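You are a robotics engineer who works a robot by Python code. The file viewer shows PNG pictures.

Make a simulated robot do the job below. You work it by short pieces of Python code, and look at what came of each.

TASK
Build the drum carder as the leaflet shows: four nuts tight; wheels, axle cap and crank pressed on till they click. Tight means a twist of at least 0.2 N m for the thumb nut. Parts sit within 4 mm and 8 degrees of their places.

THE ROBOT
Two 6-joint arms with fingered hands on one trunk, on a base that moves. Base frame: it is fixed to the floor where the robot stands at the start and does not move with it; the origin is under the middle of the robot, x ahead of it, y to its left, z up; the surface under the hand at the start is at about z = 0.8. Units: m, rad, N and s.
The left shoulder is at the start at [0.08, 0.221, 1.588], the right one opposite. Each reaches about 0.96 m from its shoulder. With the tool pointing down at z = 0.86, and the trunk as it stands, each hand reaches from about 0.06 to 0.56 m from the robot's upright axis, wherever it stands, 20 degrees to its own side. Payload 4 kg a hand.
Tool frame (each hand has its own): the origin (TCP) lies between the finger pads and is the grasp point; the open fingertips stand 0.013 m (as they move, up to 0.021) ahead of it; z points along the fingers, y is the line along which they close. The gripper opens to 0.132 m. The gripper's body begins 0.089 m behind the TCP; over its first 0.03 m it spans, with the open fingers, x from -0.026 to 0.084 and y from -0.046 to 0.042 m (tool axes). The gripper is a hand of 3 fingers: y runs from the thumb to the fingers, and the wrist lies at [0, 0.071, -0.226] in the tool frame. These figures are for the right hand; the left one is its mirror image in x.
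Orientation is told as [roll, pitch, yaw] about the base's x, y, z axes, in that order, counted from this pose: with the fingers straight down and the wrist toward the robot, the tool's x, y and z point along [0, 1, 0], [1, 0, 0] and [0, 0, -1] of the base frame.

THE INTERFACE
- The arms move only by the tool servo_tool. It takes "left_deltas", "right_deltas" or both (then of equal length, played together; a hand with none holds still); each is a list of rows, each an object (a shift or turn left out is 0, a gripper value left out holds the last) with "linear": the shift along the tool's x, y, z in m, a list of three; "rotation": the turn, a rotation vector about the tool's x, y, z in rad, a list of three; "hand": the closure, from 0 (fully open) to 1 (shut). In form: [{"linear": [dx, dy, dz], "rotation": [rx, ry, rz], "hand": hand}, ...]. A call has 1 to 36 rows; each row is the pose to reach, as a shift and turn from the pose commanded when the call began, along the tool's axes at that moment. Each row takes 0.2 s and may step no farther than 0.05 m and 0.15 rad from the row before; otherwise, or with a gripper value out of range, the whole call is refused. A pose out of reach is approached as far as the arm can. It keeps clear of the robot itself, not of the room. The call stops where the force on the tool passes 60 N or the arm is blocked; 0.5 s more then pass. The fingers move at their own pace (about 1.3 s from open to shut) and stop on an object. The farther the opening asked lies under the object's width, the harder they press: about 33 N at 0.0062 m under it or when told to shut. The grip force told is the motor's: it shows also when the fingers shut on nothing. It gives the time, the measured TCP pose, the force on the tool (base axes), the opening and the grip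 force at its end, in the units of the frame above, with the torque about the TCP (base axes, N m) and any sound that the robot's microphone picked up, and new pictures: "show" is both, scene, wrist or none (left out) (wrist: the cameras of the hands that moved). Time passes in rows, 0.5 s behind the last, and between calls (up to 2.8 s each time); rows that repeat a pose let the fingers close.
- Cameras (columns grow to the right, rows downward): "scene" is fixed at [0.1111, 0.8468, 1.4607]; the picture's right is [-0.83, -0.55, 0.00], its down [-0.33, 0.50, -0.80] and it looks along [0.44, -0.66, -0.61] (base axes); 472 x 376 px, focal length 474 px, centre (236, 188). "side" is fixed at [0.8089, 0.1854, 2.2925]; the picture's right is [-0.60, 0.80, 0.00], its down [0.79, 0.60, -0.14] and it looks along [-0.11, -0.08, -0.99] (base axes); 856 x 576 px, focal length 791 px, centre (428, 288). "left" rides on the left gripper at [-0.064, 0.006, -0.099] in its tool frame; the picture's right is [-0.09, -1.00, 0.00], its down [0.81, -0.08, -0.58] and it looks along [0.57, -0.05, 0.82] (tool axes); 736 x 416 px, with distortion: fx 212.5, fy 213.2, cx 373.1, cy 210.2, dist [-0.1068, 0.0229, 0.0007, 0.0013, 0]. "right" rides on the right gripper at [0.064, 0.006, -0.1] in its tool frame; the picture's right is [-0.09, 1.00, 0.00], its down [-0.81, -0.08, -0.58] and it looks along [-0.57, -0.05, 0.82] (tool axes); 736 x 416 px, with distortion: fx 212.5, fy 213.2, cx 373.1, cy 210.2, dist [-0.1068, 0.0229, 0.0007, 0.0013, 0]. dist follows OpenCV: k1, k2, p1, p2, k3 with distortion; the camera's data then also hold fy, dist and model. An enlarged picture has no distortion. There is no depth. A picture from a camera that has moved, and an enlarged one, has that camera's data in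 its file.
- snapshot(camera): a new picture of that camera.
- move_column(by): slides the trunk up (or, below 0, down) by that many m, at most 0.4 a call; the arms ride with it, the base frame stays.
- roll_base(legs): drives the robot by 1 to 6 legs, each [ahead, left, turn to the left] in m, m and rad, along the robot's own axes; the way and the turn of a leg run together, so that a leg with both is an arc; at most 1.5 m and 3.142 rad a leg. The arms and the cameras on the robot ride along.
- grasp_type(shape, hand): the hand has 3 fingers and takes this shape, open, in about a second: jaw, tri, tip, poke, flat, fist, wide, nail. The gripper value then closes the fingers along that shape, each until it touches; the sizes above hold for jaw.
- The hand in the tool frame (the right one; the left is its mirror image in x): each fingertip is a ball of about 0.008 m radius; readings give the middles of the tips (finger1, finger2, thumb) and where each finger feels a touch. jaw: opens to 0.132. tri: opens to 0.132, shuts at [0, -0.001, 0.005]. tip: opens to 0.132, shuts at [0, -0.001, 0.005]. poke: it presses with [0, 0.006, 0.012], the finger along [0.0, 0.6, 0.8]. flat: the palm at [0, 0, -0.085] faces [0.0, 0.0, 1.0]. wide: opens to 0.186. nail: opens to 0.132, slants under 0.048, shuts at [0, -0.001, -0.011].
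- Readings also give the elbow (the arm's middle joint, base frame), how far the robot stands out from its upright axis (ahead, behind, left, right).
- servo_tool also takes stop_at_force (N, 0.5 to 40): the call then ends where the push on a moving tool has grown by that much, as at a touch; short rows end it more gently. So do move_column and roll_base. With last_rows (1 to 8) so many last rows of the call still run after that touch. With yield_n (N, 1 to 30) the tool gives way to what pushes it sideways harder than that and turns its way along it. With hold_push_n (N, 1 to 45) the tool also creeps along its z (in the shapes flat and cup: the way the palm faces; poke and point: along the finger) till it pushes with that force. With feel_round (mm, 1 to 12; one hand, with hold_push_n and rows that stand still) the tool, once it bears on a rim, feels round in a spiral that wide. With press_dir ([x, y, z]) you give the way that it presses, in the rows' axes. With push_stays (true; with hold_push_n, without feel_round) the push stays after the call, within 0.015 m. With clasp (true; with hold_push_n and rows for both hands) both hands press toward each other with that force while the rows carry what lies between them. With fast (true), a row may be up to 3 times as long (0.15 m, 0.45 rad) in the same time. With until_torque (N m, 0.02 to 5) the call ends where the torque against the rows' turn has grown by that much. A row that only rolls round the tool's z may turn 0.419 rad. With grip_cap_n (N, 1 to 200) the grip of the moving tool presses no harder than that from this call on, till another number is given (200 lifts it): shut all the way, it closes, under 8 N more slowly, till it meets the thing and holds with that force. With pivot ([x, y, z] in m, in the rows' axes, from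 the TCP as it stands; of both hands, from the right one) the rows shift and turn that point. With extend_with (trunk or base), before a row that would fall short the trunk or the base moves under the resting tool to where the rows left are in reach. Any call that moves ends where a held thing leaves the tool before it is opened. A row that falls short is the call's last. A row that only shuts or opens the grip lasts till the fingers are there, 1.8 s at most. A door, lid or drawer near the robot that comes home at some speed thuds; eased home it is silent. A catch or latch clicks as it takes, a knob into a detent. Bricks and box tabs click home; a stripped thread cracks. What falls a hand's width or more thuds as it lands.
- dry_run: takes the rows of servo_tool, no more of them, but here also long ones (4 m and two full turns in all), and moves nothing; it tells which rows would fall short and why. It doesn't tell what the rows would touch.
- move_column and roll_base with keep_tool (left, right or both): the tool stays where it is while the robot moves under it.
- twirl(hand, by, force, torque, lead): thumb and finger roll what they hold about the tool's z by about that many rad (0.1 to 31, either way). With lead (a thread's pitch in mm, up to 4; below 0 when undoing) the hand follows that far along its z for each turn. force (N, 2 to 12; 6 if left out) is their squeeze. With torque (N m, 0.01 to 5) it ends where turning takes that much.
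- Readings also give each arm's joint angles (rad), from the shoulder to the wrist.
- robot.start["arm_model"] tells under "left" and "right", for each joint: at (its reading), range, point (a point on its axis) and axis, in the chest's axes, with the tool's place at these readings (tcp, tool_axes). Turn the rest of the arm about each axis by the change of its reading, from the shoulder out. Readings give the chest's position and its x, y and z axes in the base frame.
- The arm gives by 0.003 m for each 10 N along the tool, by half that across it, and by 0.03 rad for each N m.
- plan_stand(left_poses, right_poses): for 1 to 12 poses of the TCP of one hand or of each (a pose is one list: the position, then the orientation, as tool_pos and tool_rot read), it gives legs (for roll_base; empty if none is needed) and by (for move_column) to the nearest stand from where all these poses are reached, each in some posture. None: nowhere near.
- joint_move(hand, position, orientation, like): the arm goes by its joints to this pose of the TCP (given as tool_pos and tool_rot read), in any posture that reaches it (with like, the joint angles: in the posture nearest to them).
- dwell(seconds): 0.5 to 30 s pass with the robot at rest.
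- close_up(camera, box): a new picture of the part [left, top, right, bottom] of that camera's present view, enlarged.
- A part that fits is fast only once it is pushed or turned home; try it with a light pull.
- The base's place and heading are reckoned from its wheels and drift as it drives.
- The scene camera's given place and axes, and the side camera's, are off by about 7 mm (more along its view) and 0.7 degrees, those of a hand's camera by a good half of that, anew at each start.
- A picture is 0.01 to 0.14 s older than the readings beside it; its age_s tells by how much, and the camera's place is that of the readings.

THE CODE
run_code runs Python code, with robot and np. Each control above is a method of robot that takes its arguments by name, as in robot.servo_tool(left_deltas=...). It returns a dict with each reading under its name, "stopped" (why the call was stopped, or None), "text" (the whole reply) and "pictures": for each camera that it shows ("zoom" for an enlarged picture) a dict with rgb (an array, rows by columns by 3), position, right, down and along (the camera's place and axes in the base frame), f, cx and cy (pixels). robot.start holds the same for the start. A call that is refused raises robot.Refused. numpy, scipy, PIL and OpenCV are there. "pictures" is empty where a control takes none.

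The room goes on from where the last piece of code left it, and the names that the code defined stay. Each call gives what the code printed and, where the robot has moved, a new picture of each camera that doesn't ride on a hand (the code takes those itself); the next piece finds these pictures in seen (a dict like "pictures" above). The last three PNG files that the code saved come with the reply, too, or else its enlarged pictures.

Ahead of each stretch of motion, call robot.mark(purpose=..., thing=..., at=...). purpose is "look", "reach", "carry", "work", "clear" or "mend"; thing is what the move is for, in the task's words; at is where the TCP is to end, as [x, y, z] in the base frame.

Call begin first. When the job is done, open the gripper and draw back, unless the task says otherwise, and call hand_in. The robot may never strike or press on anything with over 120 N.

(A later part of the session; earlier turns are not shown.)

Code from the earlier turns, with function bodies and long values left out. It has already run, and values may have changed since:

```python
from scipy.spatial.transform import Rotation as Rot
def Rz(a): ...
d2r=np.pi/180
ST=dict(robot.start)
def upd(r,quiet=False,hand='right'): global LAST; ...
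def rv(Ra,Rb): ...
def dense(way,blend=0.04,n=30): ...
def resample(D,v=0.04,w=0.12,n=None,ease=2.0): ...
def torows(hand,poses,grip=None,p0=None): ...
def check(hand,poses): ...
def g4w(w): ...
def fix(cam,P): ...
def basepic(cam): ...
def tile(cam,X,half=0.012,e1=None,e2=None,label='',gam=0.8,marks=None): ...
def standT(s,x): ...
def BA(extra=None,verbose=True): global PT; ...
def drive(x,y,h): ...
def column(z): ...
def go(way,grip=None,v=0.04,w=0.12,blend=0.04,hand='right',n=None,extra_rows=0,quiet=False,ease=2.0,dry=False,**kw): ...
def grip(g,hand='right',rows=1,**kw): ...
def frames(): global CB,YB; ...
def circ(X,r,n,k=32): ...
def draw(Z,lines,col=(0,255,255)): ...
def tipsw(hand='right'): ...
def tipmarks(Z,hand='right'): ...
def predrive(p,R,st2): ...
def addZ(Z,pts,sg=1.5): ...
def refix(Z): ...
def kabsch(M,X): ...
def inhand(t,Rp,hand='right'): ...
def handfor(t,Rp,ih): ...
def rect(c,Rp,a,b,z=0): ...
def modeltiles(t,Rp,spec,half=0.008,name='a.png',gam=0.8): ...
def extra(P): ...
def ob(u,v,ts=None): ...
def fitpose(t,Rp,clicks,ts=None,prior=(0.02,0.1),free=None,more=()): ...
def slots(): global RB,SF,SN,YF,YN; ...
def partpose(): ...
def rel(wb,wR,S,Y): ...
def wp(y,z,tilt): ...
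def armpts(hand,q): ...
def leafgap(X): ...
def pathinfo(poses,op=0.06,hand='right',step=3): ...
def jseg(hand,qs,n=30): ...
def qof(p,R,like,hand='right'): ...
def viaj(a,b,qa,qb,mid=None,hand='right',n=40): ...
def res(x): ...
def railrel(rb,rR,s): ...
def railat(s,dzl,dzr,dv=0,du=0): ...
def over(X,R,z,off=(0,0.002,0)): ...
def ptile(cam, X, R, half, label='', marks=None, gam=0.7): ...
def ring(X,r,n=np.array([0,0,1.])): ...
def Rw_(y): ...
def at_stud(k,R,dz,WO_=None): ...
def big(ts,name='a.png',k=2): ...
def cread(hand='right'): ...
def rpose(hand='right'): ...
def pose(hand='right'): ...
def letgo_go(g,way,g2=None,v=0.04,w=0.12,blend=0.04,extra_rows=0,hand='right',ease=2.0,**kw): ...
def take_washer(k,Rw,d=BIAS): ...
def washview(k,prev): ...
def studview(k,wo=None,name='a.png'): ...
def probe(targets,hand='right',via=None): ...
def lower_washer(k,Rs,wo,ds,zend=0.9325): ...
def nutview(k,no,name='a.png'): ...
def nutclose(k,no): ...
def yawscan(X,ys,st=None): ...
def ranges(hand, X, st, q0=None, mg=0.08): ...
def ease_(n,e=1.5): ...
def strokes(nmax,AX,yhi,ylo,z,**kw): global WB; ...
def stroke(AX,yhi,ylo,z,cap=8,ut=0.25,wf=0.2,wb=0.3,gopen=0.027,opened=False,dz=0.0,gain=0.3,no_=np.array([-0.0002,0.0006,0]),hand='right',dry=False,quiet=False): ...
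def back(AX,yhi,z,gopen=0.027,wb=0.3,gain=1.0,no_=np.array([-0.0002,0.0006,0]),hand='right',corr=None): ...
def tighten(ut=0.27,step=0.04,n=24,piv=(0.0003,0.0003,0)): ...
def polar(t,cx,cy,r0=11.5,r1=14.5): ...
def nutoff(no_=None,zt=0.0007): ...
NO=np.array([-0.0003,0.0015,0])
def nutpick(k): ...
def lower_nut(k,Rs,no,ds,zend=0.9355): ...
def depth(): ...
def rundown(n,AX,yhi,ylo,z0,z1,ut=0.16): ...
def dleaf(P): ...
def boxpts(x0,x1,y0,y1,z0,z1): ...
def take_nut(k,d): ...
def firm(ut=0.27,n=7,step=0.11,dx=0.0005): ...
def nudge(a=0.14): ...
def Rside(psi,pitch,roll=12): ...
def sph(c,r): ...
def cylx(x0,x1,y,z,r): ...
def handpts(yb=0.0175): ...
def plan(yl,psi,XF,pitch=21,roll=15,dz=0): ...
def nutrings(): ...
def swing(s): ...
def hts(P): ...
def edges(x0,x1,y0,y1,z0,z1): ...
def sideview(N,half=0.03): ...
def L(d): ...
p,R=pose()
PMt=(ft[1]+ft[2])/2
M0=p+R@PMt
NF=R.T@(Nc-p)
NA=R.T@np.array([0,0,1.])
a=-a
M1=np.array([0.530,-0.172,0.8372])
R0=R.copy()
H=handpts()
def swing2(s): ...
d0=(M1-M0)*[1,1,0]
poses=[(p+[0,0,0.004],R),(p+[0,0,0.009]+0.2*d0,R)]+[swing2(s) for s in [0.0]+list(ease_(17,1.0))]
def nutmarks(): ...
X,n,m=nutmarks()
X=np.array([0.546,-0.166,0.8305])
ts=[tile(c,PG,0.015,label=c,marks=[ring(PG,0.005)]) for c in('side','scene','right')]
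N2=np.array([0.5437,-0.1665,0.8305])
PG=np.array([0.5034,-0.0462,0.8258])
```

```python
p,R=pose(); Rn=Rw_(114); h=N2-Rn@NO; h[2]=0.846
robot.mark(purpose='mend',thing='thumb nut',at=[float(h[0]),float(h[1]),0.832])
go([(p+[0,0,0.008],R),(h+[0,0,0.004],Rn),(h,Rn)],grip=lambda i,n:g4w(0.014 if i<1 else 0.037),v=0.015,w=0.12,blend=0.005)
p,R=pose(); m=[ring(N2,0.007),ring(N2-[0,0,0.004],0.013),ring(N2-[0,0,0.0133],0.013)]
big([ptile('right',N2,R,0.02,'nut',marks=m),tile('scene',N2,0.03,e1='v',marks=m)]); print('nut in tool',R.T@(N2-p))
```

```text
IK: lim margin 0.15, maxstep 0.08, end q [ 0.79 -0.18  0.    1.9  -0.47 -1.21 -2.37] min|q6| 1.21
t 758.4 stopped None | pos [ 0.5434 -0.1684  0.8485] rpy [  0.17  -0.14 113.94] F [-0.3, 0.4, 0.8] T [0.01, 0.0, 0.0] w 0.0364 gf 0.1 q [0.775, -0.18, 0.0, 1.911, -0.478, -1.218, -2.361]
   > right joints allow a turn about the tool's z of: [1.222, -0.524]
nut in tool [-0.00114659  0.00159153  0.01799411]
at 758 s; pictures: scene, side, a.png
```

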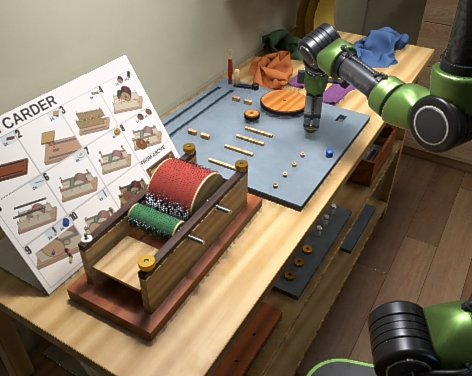

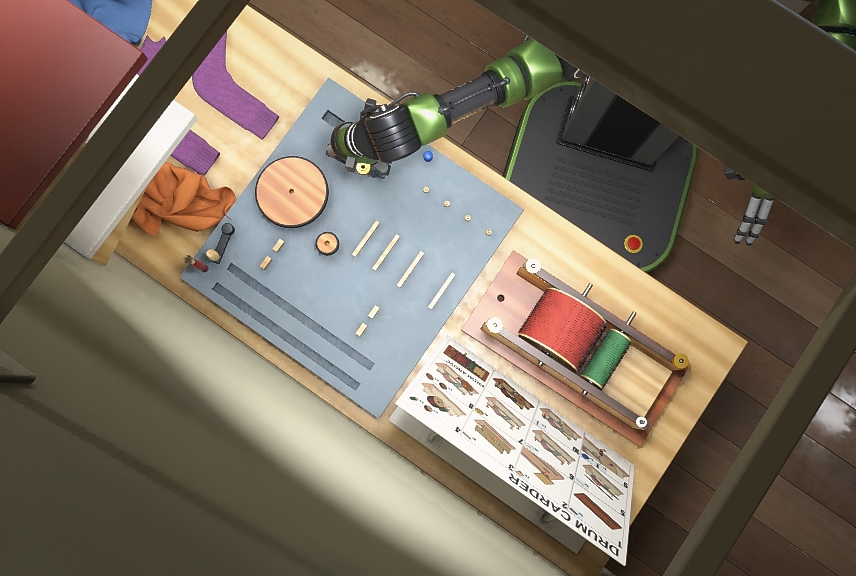

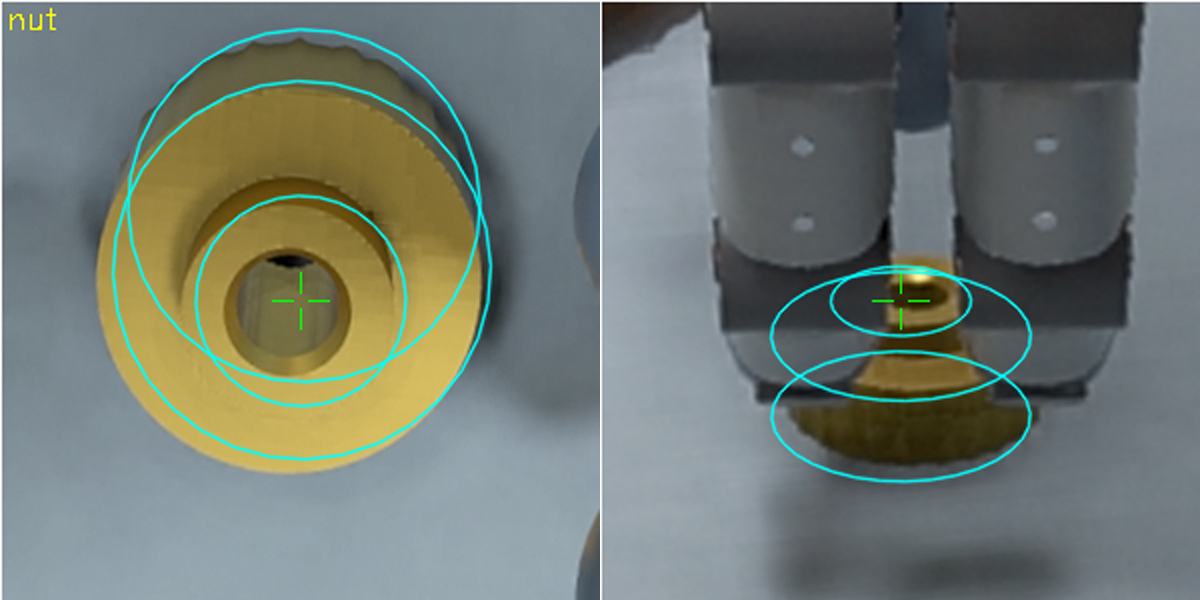

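```python
p,R=pose(); g=p+R@np.array([-0.0015,-0.0008,0]); g[2]=0.8312
go([(g+[0,0,0.008],Rn),(g,Rn)],v=0.004,ease=1,blend=0.002,stop_at_force=2)
upd(robot.servo_tool(right_deltas=[{'hand':g4w(0.037)},{'hand':g4w(0.011)},{'hand':g4w(0.011)}],hold_push_n=3,grip_cap_n=7)); print(ST['right_fingertips'])
p,R=pose(); zin=p[2]-0.8172; print('nut bottom at tool z',zin)
h=PG-Rn@NO; h[2]=0.8295+0.026+zin
go([(p+[0,0,0.012],R),((p+h)/2+[0,0,0.006],Rn),(h,Rn)],v=0.02,blend=0.01,ease=2)
p,R=pose(); Xc=p+R@np.array([NO[0],NO[1],zin-0.0133]); PIN=np.array([PG[0],PG[1],0.8295])
big([ptile('right',Xc,R,0.018,'nut',marks=[ring(Xc,0.007),ring(Xc-[0,0,0.004],0.013)]),ptile('right',PIN,R,0.012,'pin',marks=[ring(PIN,0.0025),ring(PG,0.0055)])]); print(ST['right_fingertips'],R.T@(PIN-Xc))
```

```text
t 760.3 stopped stopped in row 6 (right hand): the force on the tool changed by as much as was asked; the commanded pose now lies on the row's line, as far along as the tool got | pos [ 0.5445 -0.1688  0.8318] rpy [ 3.10e-01 -5.00e-02  1.14e+02] F [-1.7, -0.1, 1.3] T [0.01, 0.01, 0.0] w 0.037 gf 0.1 q [0.775, -0.175, 0.0, 1.864, -0.487, -1.18, -2.339]
   > right_touch: [[0.0094, 0.0258, 0.0149], -, [-0.0026, -0.0292, 0.0144]]
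   > right joints allow a turn about the tool's z of: [1.222, -0.524]
   > stopped in row 6 (right hand): the force on the tool changed by as much as was asked; the commanded pose now lies on the row's line, as far along as the tool got
t 761.6 stopped None | pos [ 0.5436 -0.1687  0.8318] rpy [  0.34  -0.21 114.  ] F [0.2, -1.0, 2.7] T [0.0, 0.03, -0.01] w 0.0205 gf 7.2 q [0.773, -0.176, 0.0, 1.864, -0.489, -1.18, -2.337]
   > right_touch: [[0.0087, 0.0134, 0.0071], [-0.0065, 0.0119, 0.0048], [0.0009, -0.0131, 0.007]]
   > right joints allow a turn about the tool's z of: [1.222, -0.524]
[[0.0117, 0.0175, 0.0047], [-0.0116, 0.0166, 0.0055], [0.0002, -0.0177, 0.0034]]
nut bottom at tool z 0.01460530748323674
  IK: lim margin 0.45, maxstep 0.06, end q [ 0.4  -0.36  0.    2.12 -0.62 -1.43 -2.05] min|q6| 1.18
t 764.1 stopped None | pos [ 0.504  -0.0483  0.8684] rpy [ -0.32   0.36 113.91] F [0.3, 0.3, -0.7] T [0.03, 0.02, 0.05] w 0.0198 gf 6.6 q [0.384, -0.361, 0.0, 2.122, -0.63, -1.435, -2.032]
   > right_touch: [[0.0076, 0.012, 0.0052], [-0.0076, 0.0117, 0.0045], [0.0003, -0.0111, 0.0069]]
   > right joints allow a turn about the tool's z of: [0.873, -0.175]
[[0.0117, 0.0175, 0.0047], [-0.0116, 0.0166, 0.0055], [-0.001, -0.0181, 0.004]] [0.00020762 0.00090253 0.03757906]
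at 764 s; pictures: scene, side, a.png
```

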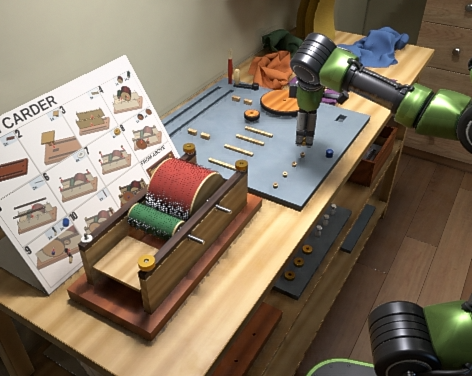

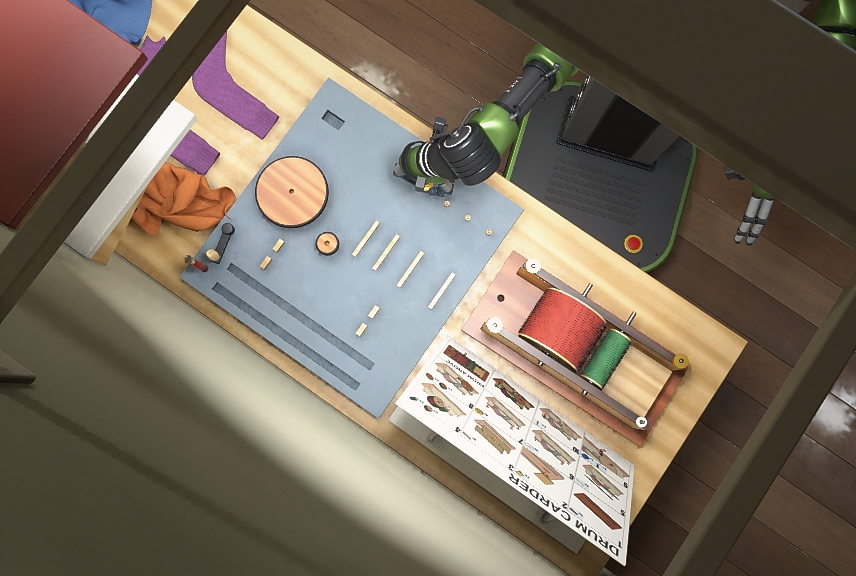

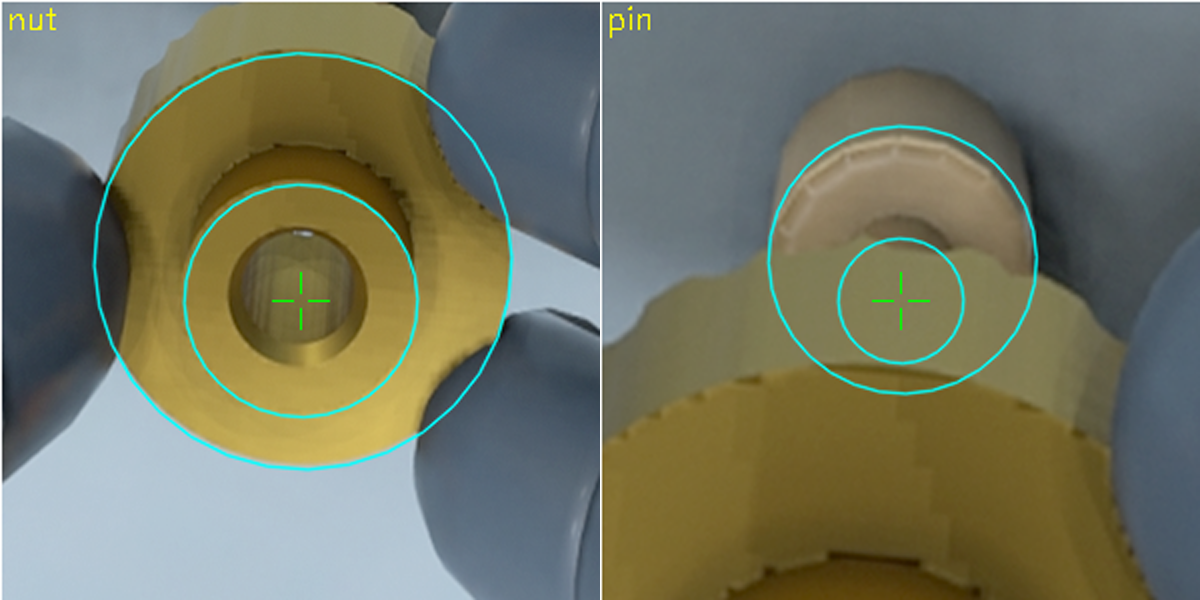

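```python
p,R=pose(); g=p+R@np.array([-0.0003,0.0012,0]); 
def z_(g,z): q=g.copy(); q[2]=z; return q
poses=[(z_(g,z),Rn) for z in(0.863,0.856,0.850,0.8465,0.8445,0.8425,0.841,0.8395)]
upd(robot.servo_tool(right_deltas=torows('right',poses),stop_at_force=1.5))
p,R=pose(); Xc=p+R@np.array([NO[0],NO[1],zin-0.0133])
big([ptile('right',Xc,R,0.018,'nut',marks=[ring(Xc,0.007),ring(Xc-[0,0,0.004],0.013)]),tile('scene',PG+[0,0,0.005],0.025,e1='v',marks=[ring(PG,0.013),ring(PG-[0,0,0.0086],0.0055)])])
```

```text
t 766.3 stopped stopped in row 8 (right hand): the force on the tool changed by as much as was asked; the commanded pose now lies on the row's line, as far along as the tool got | pos [ 0.5041 -0.0473  0.8437] rpy [ -0.13  -0.2  113.87] F [-0.2, 0.0, 0.4] T [-0.03, 0.0, 0.04] w 0.0198 gf 7.1 q [0.386, -0.361, 0.0, 2.051, -0.627, -1.382, -1.993]
   > right_touch: [[0.0078, 0.0123, 0.0054], [-0.0067, 0.012, 0.0051], [-0.0001, -0.0105, 0.0046]]
   > right joints allow a turn about the tool's z of: [0.873, -0.175]
   > stopped in row 8 (right hand): the force on the tool changed by as much as was asked; the commanded pose now lies on the row's line, as far along as the tool got
at 766 s; pictures: scene, side, a.png
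```

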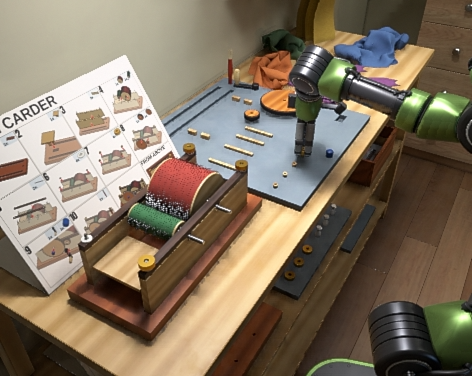

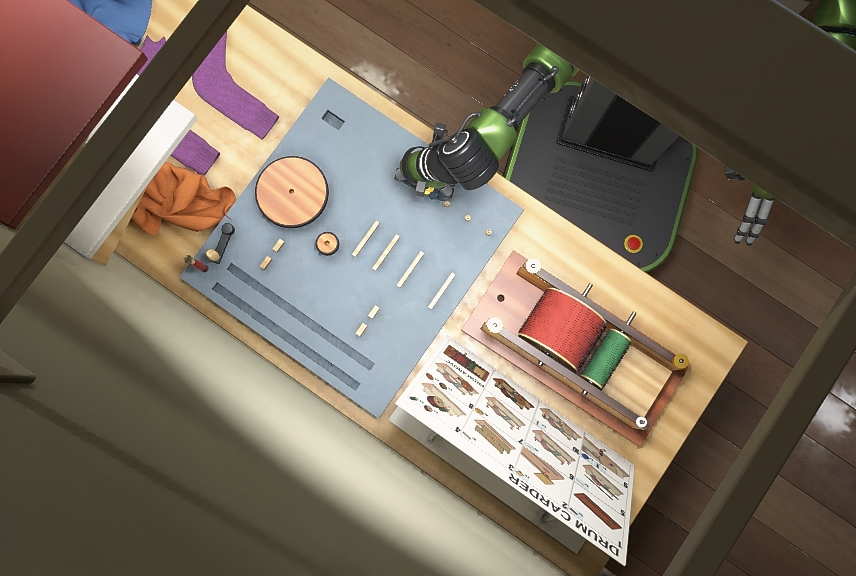

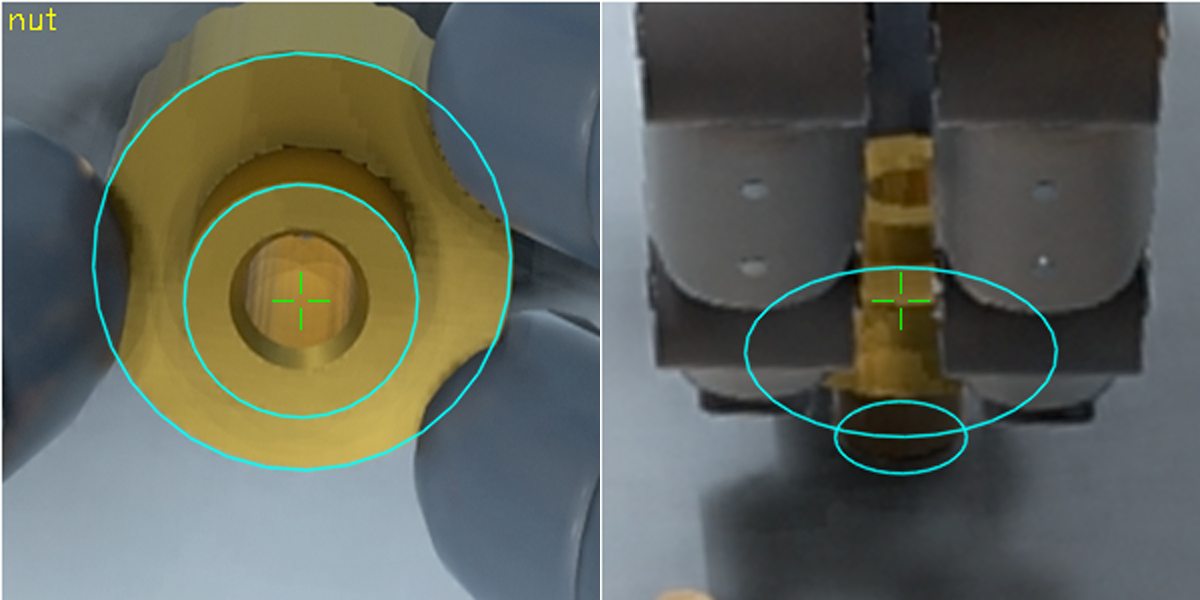

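```python
p,R=pose()
upd(robot.servo_tool(right_deltas=[{'linear':[0,0,0.0008*(i+1)]} for i in range(5)],stop_at_force=2.2))
p,R=pose(); Xc=p+R@np.array([NO[0],NO[1],zin-0.0133])
big([ptile('right',Xc,R,0.018,'nut',marks=[ring(Xc,0.007),ring(Xc-[0,0,0.004],0.013)]),tile('scene',PG+[0,0,0.005],0.025,e1='v',marks=[ring(PG,0.013),ring(PG-[0,0,0.0086],0.0055)]),tile('side',Xc,0.025,marks=[ring(Xc,0.007),ring(np.array([PG[0],PG[1],Xc[2]-0.004]),0.013)])])
```

```text
t 767.7 stopped stopped in row 5 (right hand): the force on the tool changed by as much as was asked; the commanded pose now lies on the row's line, as far along as the tool got | pos [ 0.5041 -0.0473  0.8434] rpy [ -0.15  -0.19 113.88] F [0.7, -0.2, 1.5] T [-0.04, 0.0, 0.01] w 0.0198 gf 7.4 q [0.386, -0.361, 0.0, 2.049, -0.627, -1.381, -1.993]
   > right_touch: [[0.0079, 0.012, 0.0047], [-0.0064, 0.0118, 0.0051], [0.0, -0.0111, 0.0048]]
   > right joints allow a turn about the tool's z of: [0.873, -0.175]
   > stopped in row 5 (right hand): the force on the tool changed by as much as was asked; the commanded pose now lies on the row's line, as far along as the tool got
at 768 s; pictures: scene, side, a.png
```

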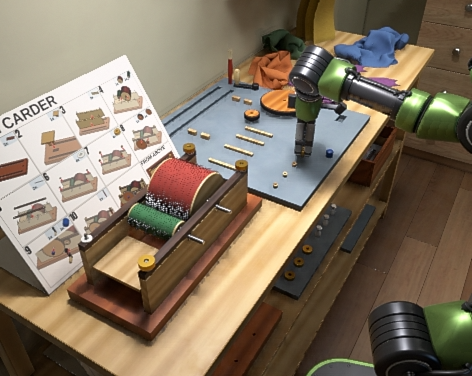

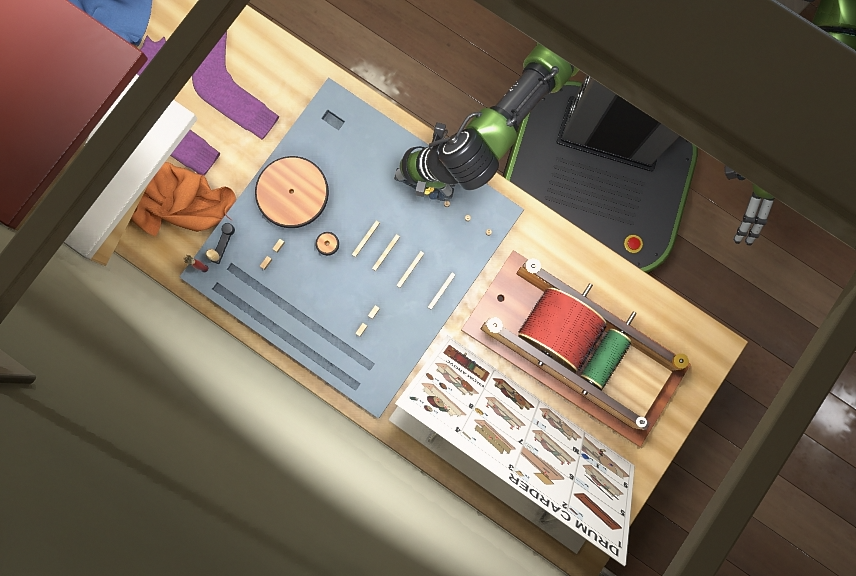

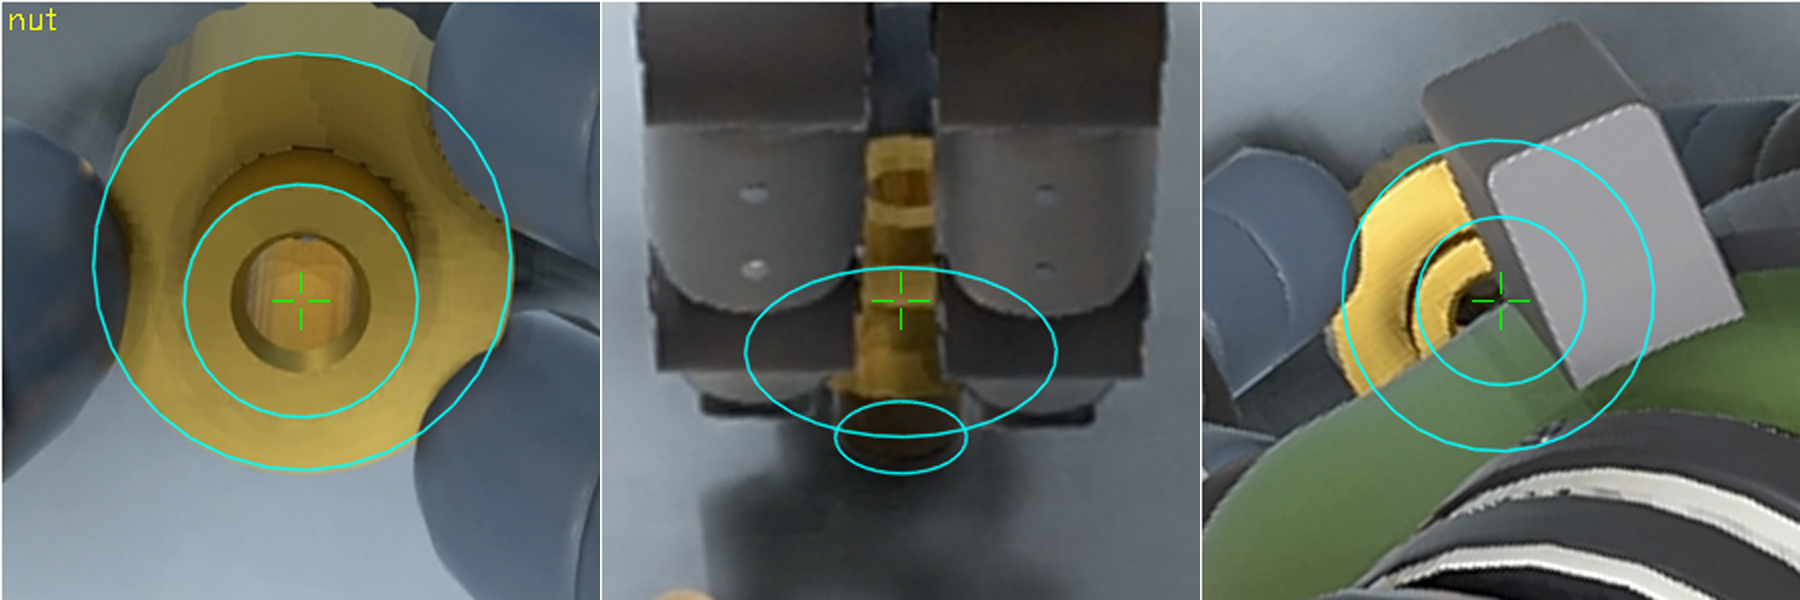

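```python
p,R=pose(); sh=np.array([0.0009,-0.0009,0])
rows=[{'linear':L(sh*0.6+[0,0,0.0002])},{'linear':L(sh+[0,0,0.0001])},{'linear':L(sh)}]+[{'linear':L(sh+[0,0,-0.0008*(i+1)])} for i in range(5)]
upd(robot.servo_tool(right_deltas=rows,stop_at_force=2.2))
p,R=pose(); Xc=p+R@np.array([NO[0],NO[1],zin-0.0133])
big([ptile('right',Xc,R,0.018,'nut',marks=[ring(Xc,0.007),ring(Xc-[0,0,0.004],0.013)]),tile('scene',PG+[0,0,0.005],0.025,e1='v',marks=[ring(PG,0.013),ring(PG-[0,0,0.0086],0.0055)]),tile('side',Xc,0.025,marks=[ring(Xc,0.007),ring(np.array([PG[0],PG[1],Xc[2]-0.004]),0.013)])])
```

```text
t 769.6 stopped None | pos [ 0.5034 -0.0477  0.8402] rpy [-7.0000e-02 -2.0000e-01  1.1393e+02] F [0.4, 0.2, -1.0] T [0.0, -0.01, 0.0] w 0.0198 gf 6.9 q [0.387, -0.358, 0.0, 2.037, -0.628, -1.372, -1.99]
   > right_touch: [[0.0075, 0.0115, 0.0052], [-0.0073, 0.012, 0.0047], [-0.0002, -0.0103, 0.0063]]
   > right joints allow a turn about the tool's z of: [0.873, -0.349]
at 770 s; pictures: scene, side, a.png
```

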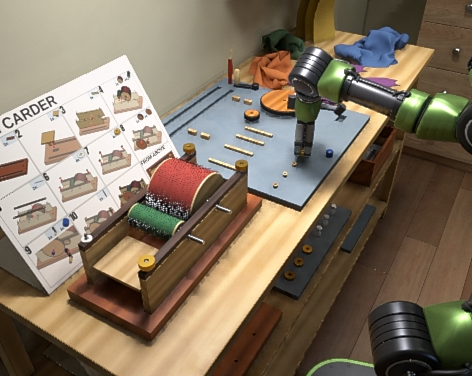

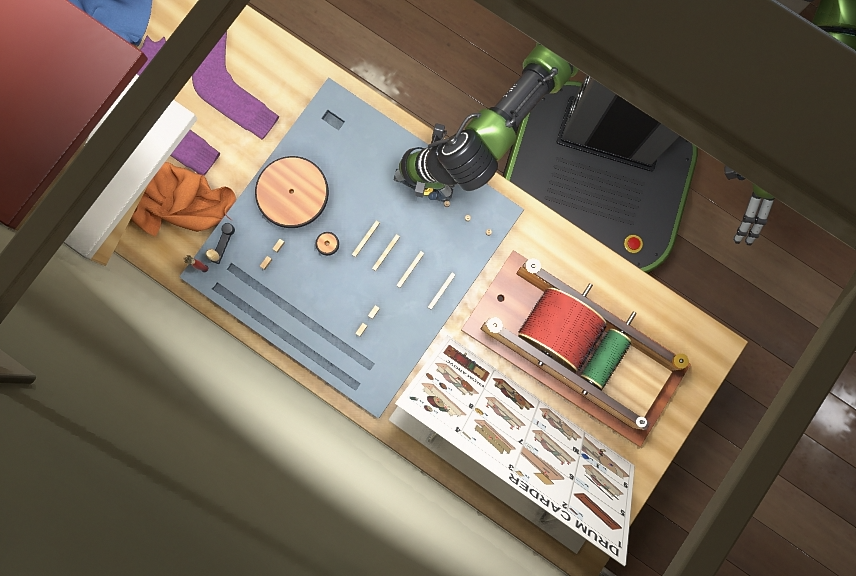

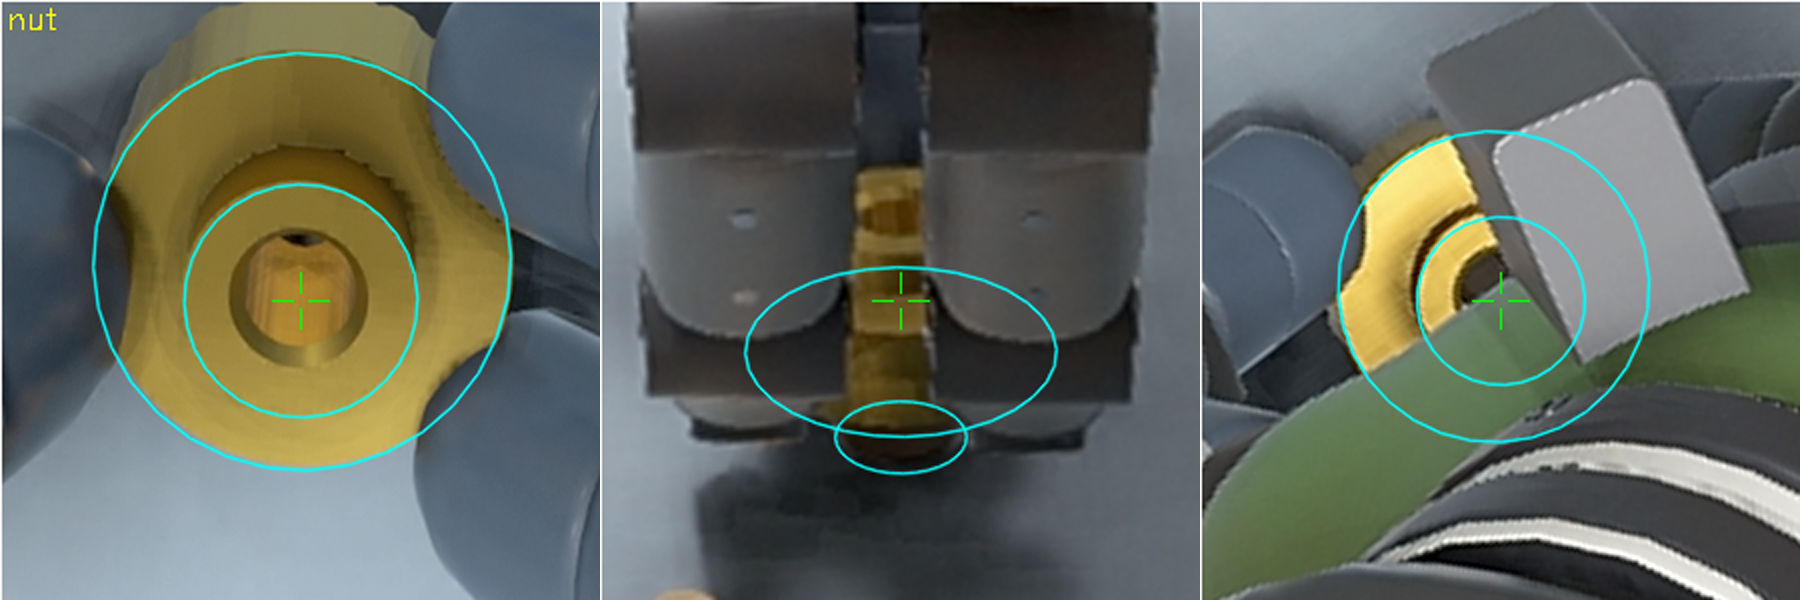

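```python
p,R=pose(); RS=Rside(-160,19,17.5); PMt=np.array([-0.0061,0.0015,0.0039]); NM=PG+[0,0,0.0046]; pg=NM-RS@PMt
Rm=R@Rot.from_rotvec(rv(R,RS)*0.5).as_matrix()
path=resample(dense([(p,R),(p+[0,0,0.016],R),((p+pg)/2+[0,0,0.026],Rm),(pg+[0,0,0.016],RS)],0.008),0.02,0.14,None,2.0)
poses=[(p,R)]+path
print(check('right',poses)); rows=torows('right',poses,g4w(0.034)); d=robot.dry_run(right_deltas=rows)['text'].split('\n')[0]; print(len(rows),d)
for q,Rr in poses[::3]:
    w=q+Rr@np.array([0,0.071,-0.226]); print(np.round(w,3),round(dleaf(w),3))
```

```text
IK: lim margin 0.06, maxstep 0.16, end q [ 0.23  0.26  0.    1.01 -0.92 -1.94 -2.59] min|q6| 1.36
0.06471534333317952
13 every row is in reach
Traceback (most recent call last):
  File "code213", line 7, in <module>
    w=q+Rr@np.array([0,0.071,-0.226]); print(np.round(w,3),round(dleaf(w),3))
                                                                 ~~~~~^^^
  File "code160", line 9, in dleaf
    d=P-Lbot; a=np.clip(d@ev,0,L); b=np.clip(d@ey,0,0.43); return np.linalg.norm(d-a[:,None]*ev-b[:,None]*ey,axis=1)
                                                                                   ~^^^^^^^^
IndexError: invalid index to scalar variable.
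at 770 s; pictures: scene, side
```

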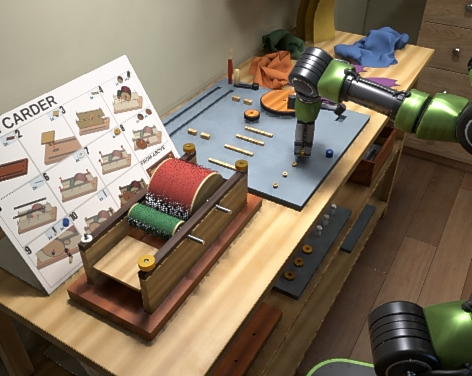

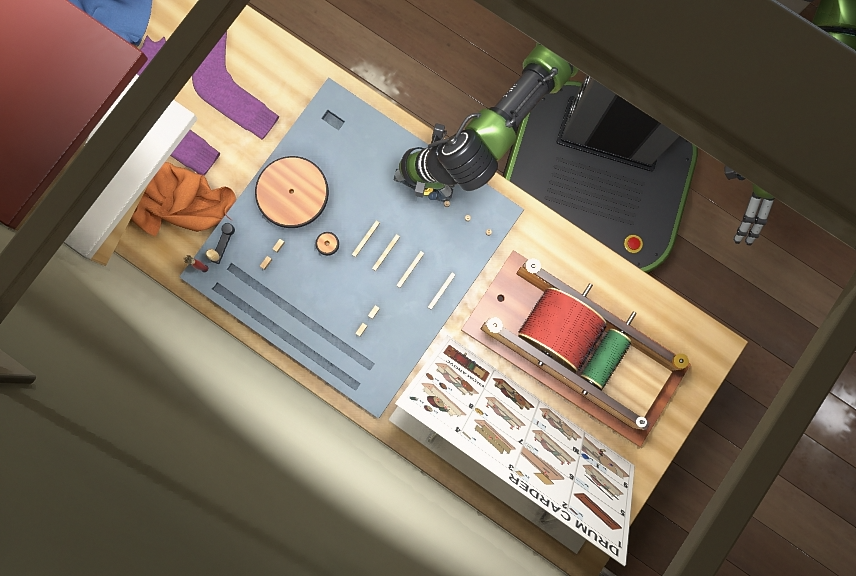

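```python
print(dleaf(np.array([q+Rr@np.array([0,0.071,-0.226]) for q,Rr in poses])).min())
upd(robot.servo_tool(right_deltas=rows))
def sideview(top,half=0.03):
    p,R=pose(); T=tipsw()
    m=[ring(top,0.007),ring(top-[0,0,0.004],0.013)]
    e1=RS[:,1]*[1,1,0]; e1/=np.linalg.norm(e1); e2=np.cross(e1,[0,0,1.])
    ts=[]
    for c in('side','right'):
        cp=fix(c,basepic(c))['position']
        ts.append(tile(c,top,half,e1=e1,e2=e2,label=c,marks=m+[circ(t,0.008,t-cp) for t in T]))
    cp=fix('scene',basepic('scene'))['position']
    ts.append(tile('scene',top,half,e1='v',label='scene',marks=m+[circ(t,0.008,t-cp) for t in T]))
    big(ts); print('pinch mid',np.round((T[1]+T[2])/2,4),'f2',np.round(T[1],4),'th',np.round(T[2],4),'e1',np.round(e1,3),'e2',np.round(e2,3)); return ts
TT=sideview(PG+[0,0,0.0133])
```

```text
0.11217010924916061
t 773.5 stopped None | pos [ 0.5095 -0.0476  0.8517] rpy [ 70.15 -16.6  115.89] F [0.4, -0.3, 0.3] T [-0.04, -0.01, -0.01] w 0.0345 gf 0.1 q [0.222, 0.272, 0.0, 1.009, -0.92, -1.95, -2.588]
   > right joints allow a turn about the tool's z of: [0.175, -0.524]
pinch mid [ 0.507  -0.0474  0.8449] f2 [ 0.4964 -0.0234  0.8468] th [ 0.5175 -0.0714  0.8431] e1 [-0.436  0.9    0.   ] e2 [ 0.9    0.436 -0.   ]
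at 774 s; pictures: scene, side, a.png
```

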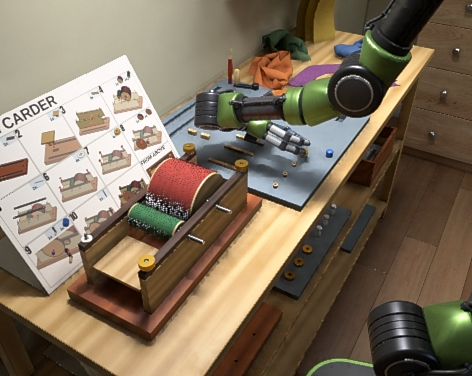

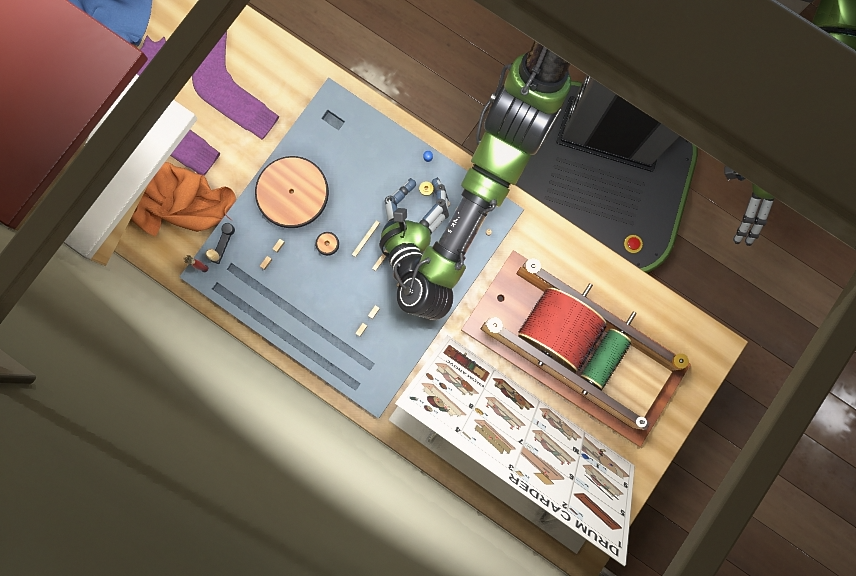

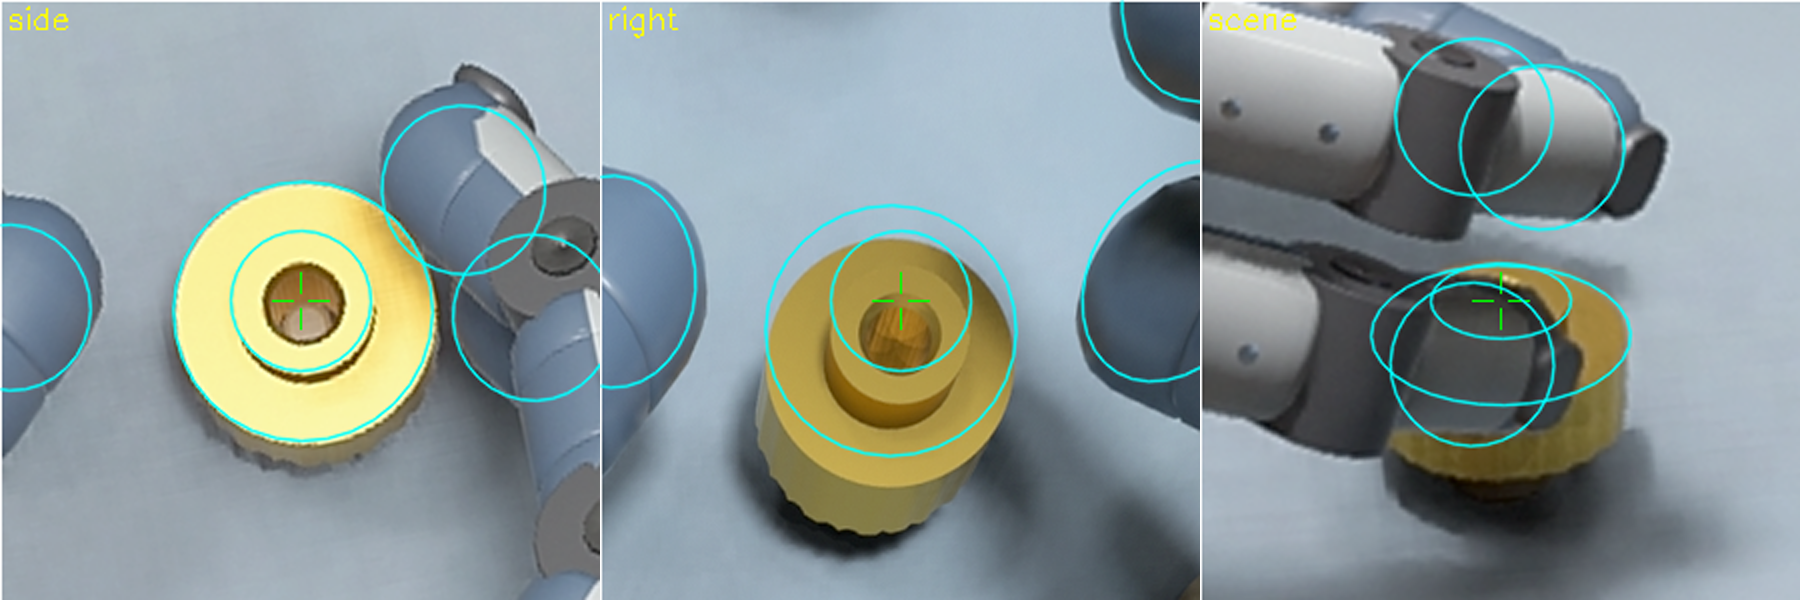

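```python
e1=RS[:,1]*[1,1,0]; e1/=np.linalg.norm(e1); e2=np.cross(e1,[0,0,1.])
NM2=NM+0.0026*e2; pg=NM2-RS@PMt
go([(pg+[0,0,0.008],RS),(pg,RS)],v=0.004,ease=1,blend=0.002,stop_at_force=2)
TT=sideview(NM2+[0,0,0.0087])
```

```text
t 775.0 stopped None | pos [ 0.5073 -0.047   0.8373] rpy [ 70.09 -16.6  115.77] F [0.3, 0.6, 0.5] T [-0.02, 0.01, -0.01] w 0.0345 gf 0.0 q [0.22, 0.293, 0.0, 0.932, -0.901, -1.915, -2.538]
   > right joints allow a turn about the tool's z of: [0.349, -0.524]
pinch mid [ 0.5047 -0.0468  0.8305] f2 [ 0.4943 -0.0228  0.8324] th [ 0.5152 -0.0708  0.8287] e1 [-0.436  0.9    0.   ] e2 [ 0.9    0.436 -0.   ]
at 775 s; pictures: scene, side, a.png
```

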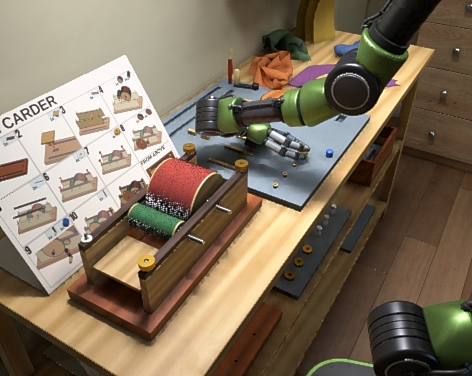

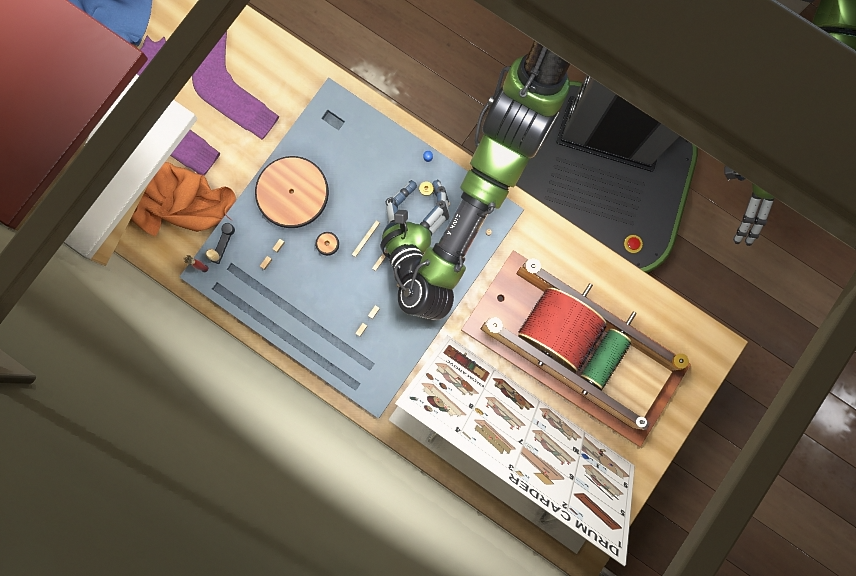

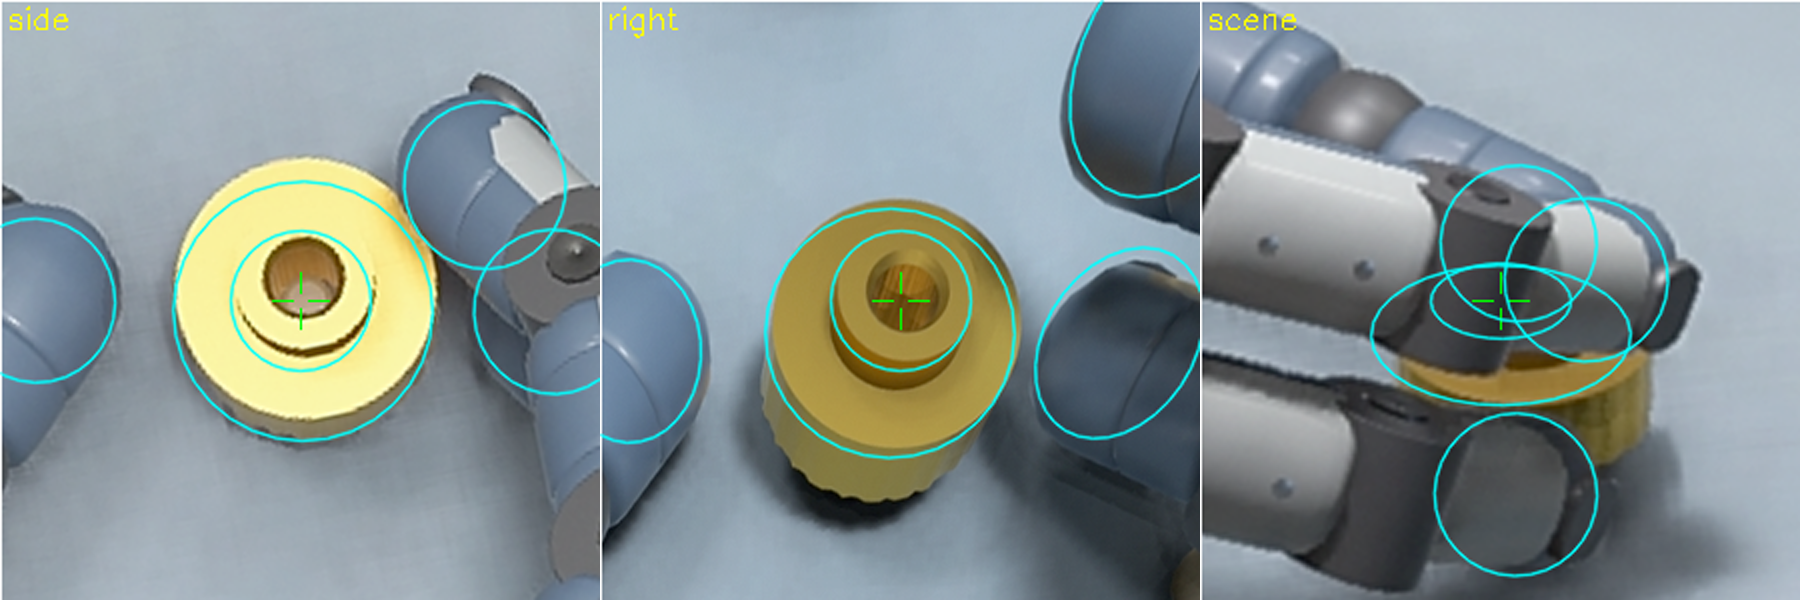

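```python
upd(robot.servo_tool(right_deltas=[{'hand':g4w(0.016)}],grip_cap_n=10)); print(ST['right_fingertips']); print(np.round(tipsw(),4))
TT=sideview(NM2+0.0006*e1-0.0009*e2+[0,0,0.0087])
```

```text
t 777.3 stopped None | pos [ 0.5069 -0.0477  0.8369] rpy [ 69.93 -16.55 115.93] F [0.8, -1.5, -0.6] T [0.01, -0.01, -0.02] w 0.0184 gf 9.6 q [0.22, 0.288, 0.0, 0.941, -0.902, -1.916, -2.541]
   > right_touch: [-, [-0.0091, 0.0151, 0.0059], [-0.0022, -0.0108, 0.0037]]
   > right joints allow a turn about the tool's z of: [0.349, -0.524]
[[0.0121, 0.0078, 0.0028], [-0.0116, 0.0208, 0.0052], [0.0007, -0.0159, 0.0027]]
[[ 0.4989 -0.0466  0.8491]
 [ 0.4958 -0.0269  0.8307]
 [ 0.5111 -0.0626  0.8321]]
pinch mid [ 0.5035 -0.0448  0.8314] f2 [ 0.4958 -0.0269  0.8307] th [ 0.5111 -0.0626  0.8321] e1 [-0.436  0.9    0.   ] e2 [ 0.9    0.436 -0.   ]
at 777 s; pictures: scene, side, a.png
```

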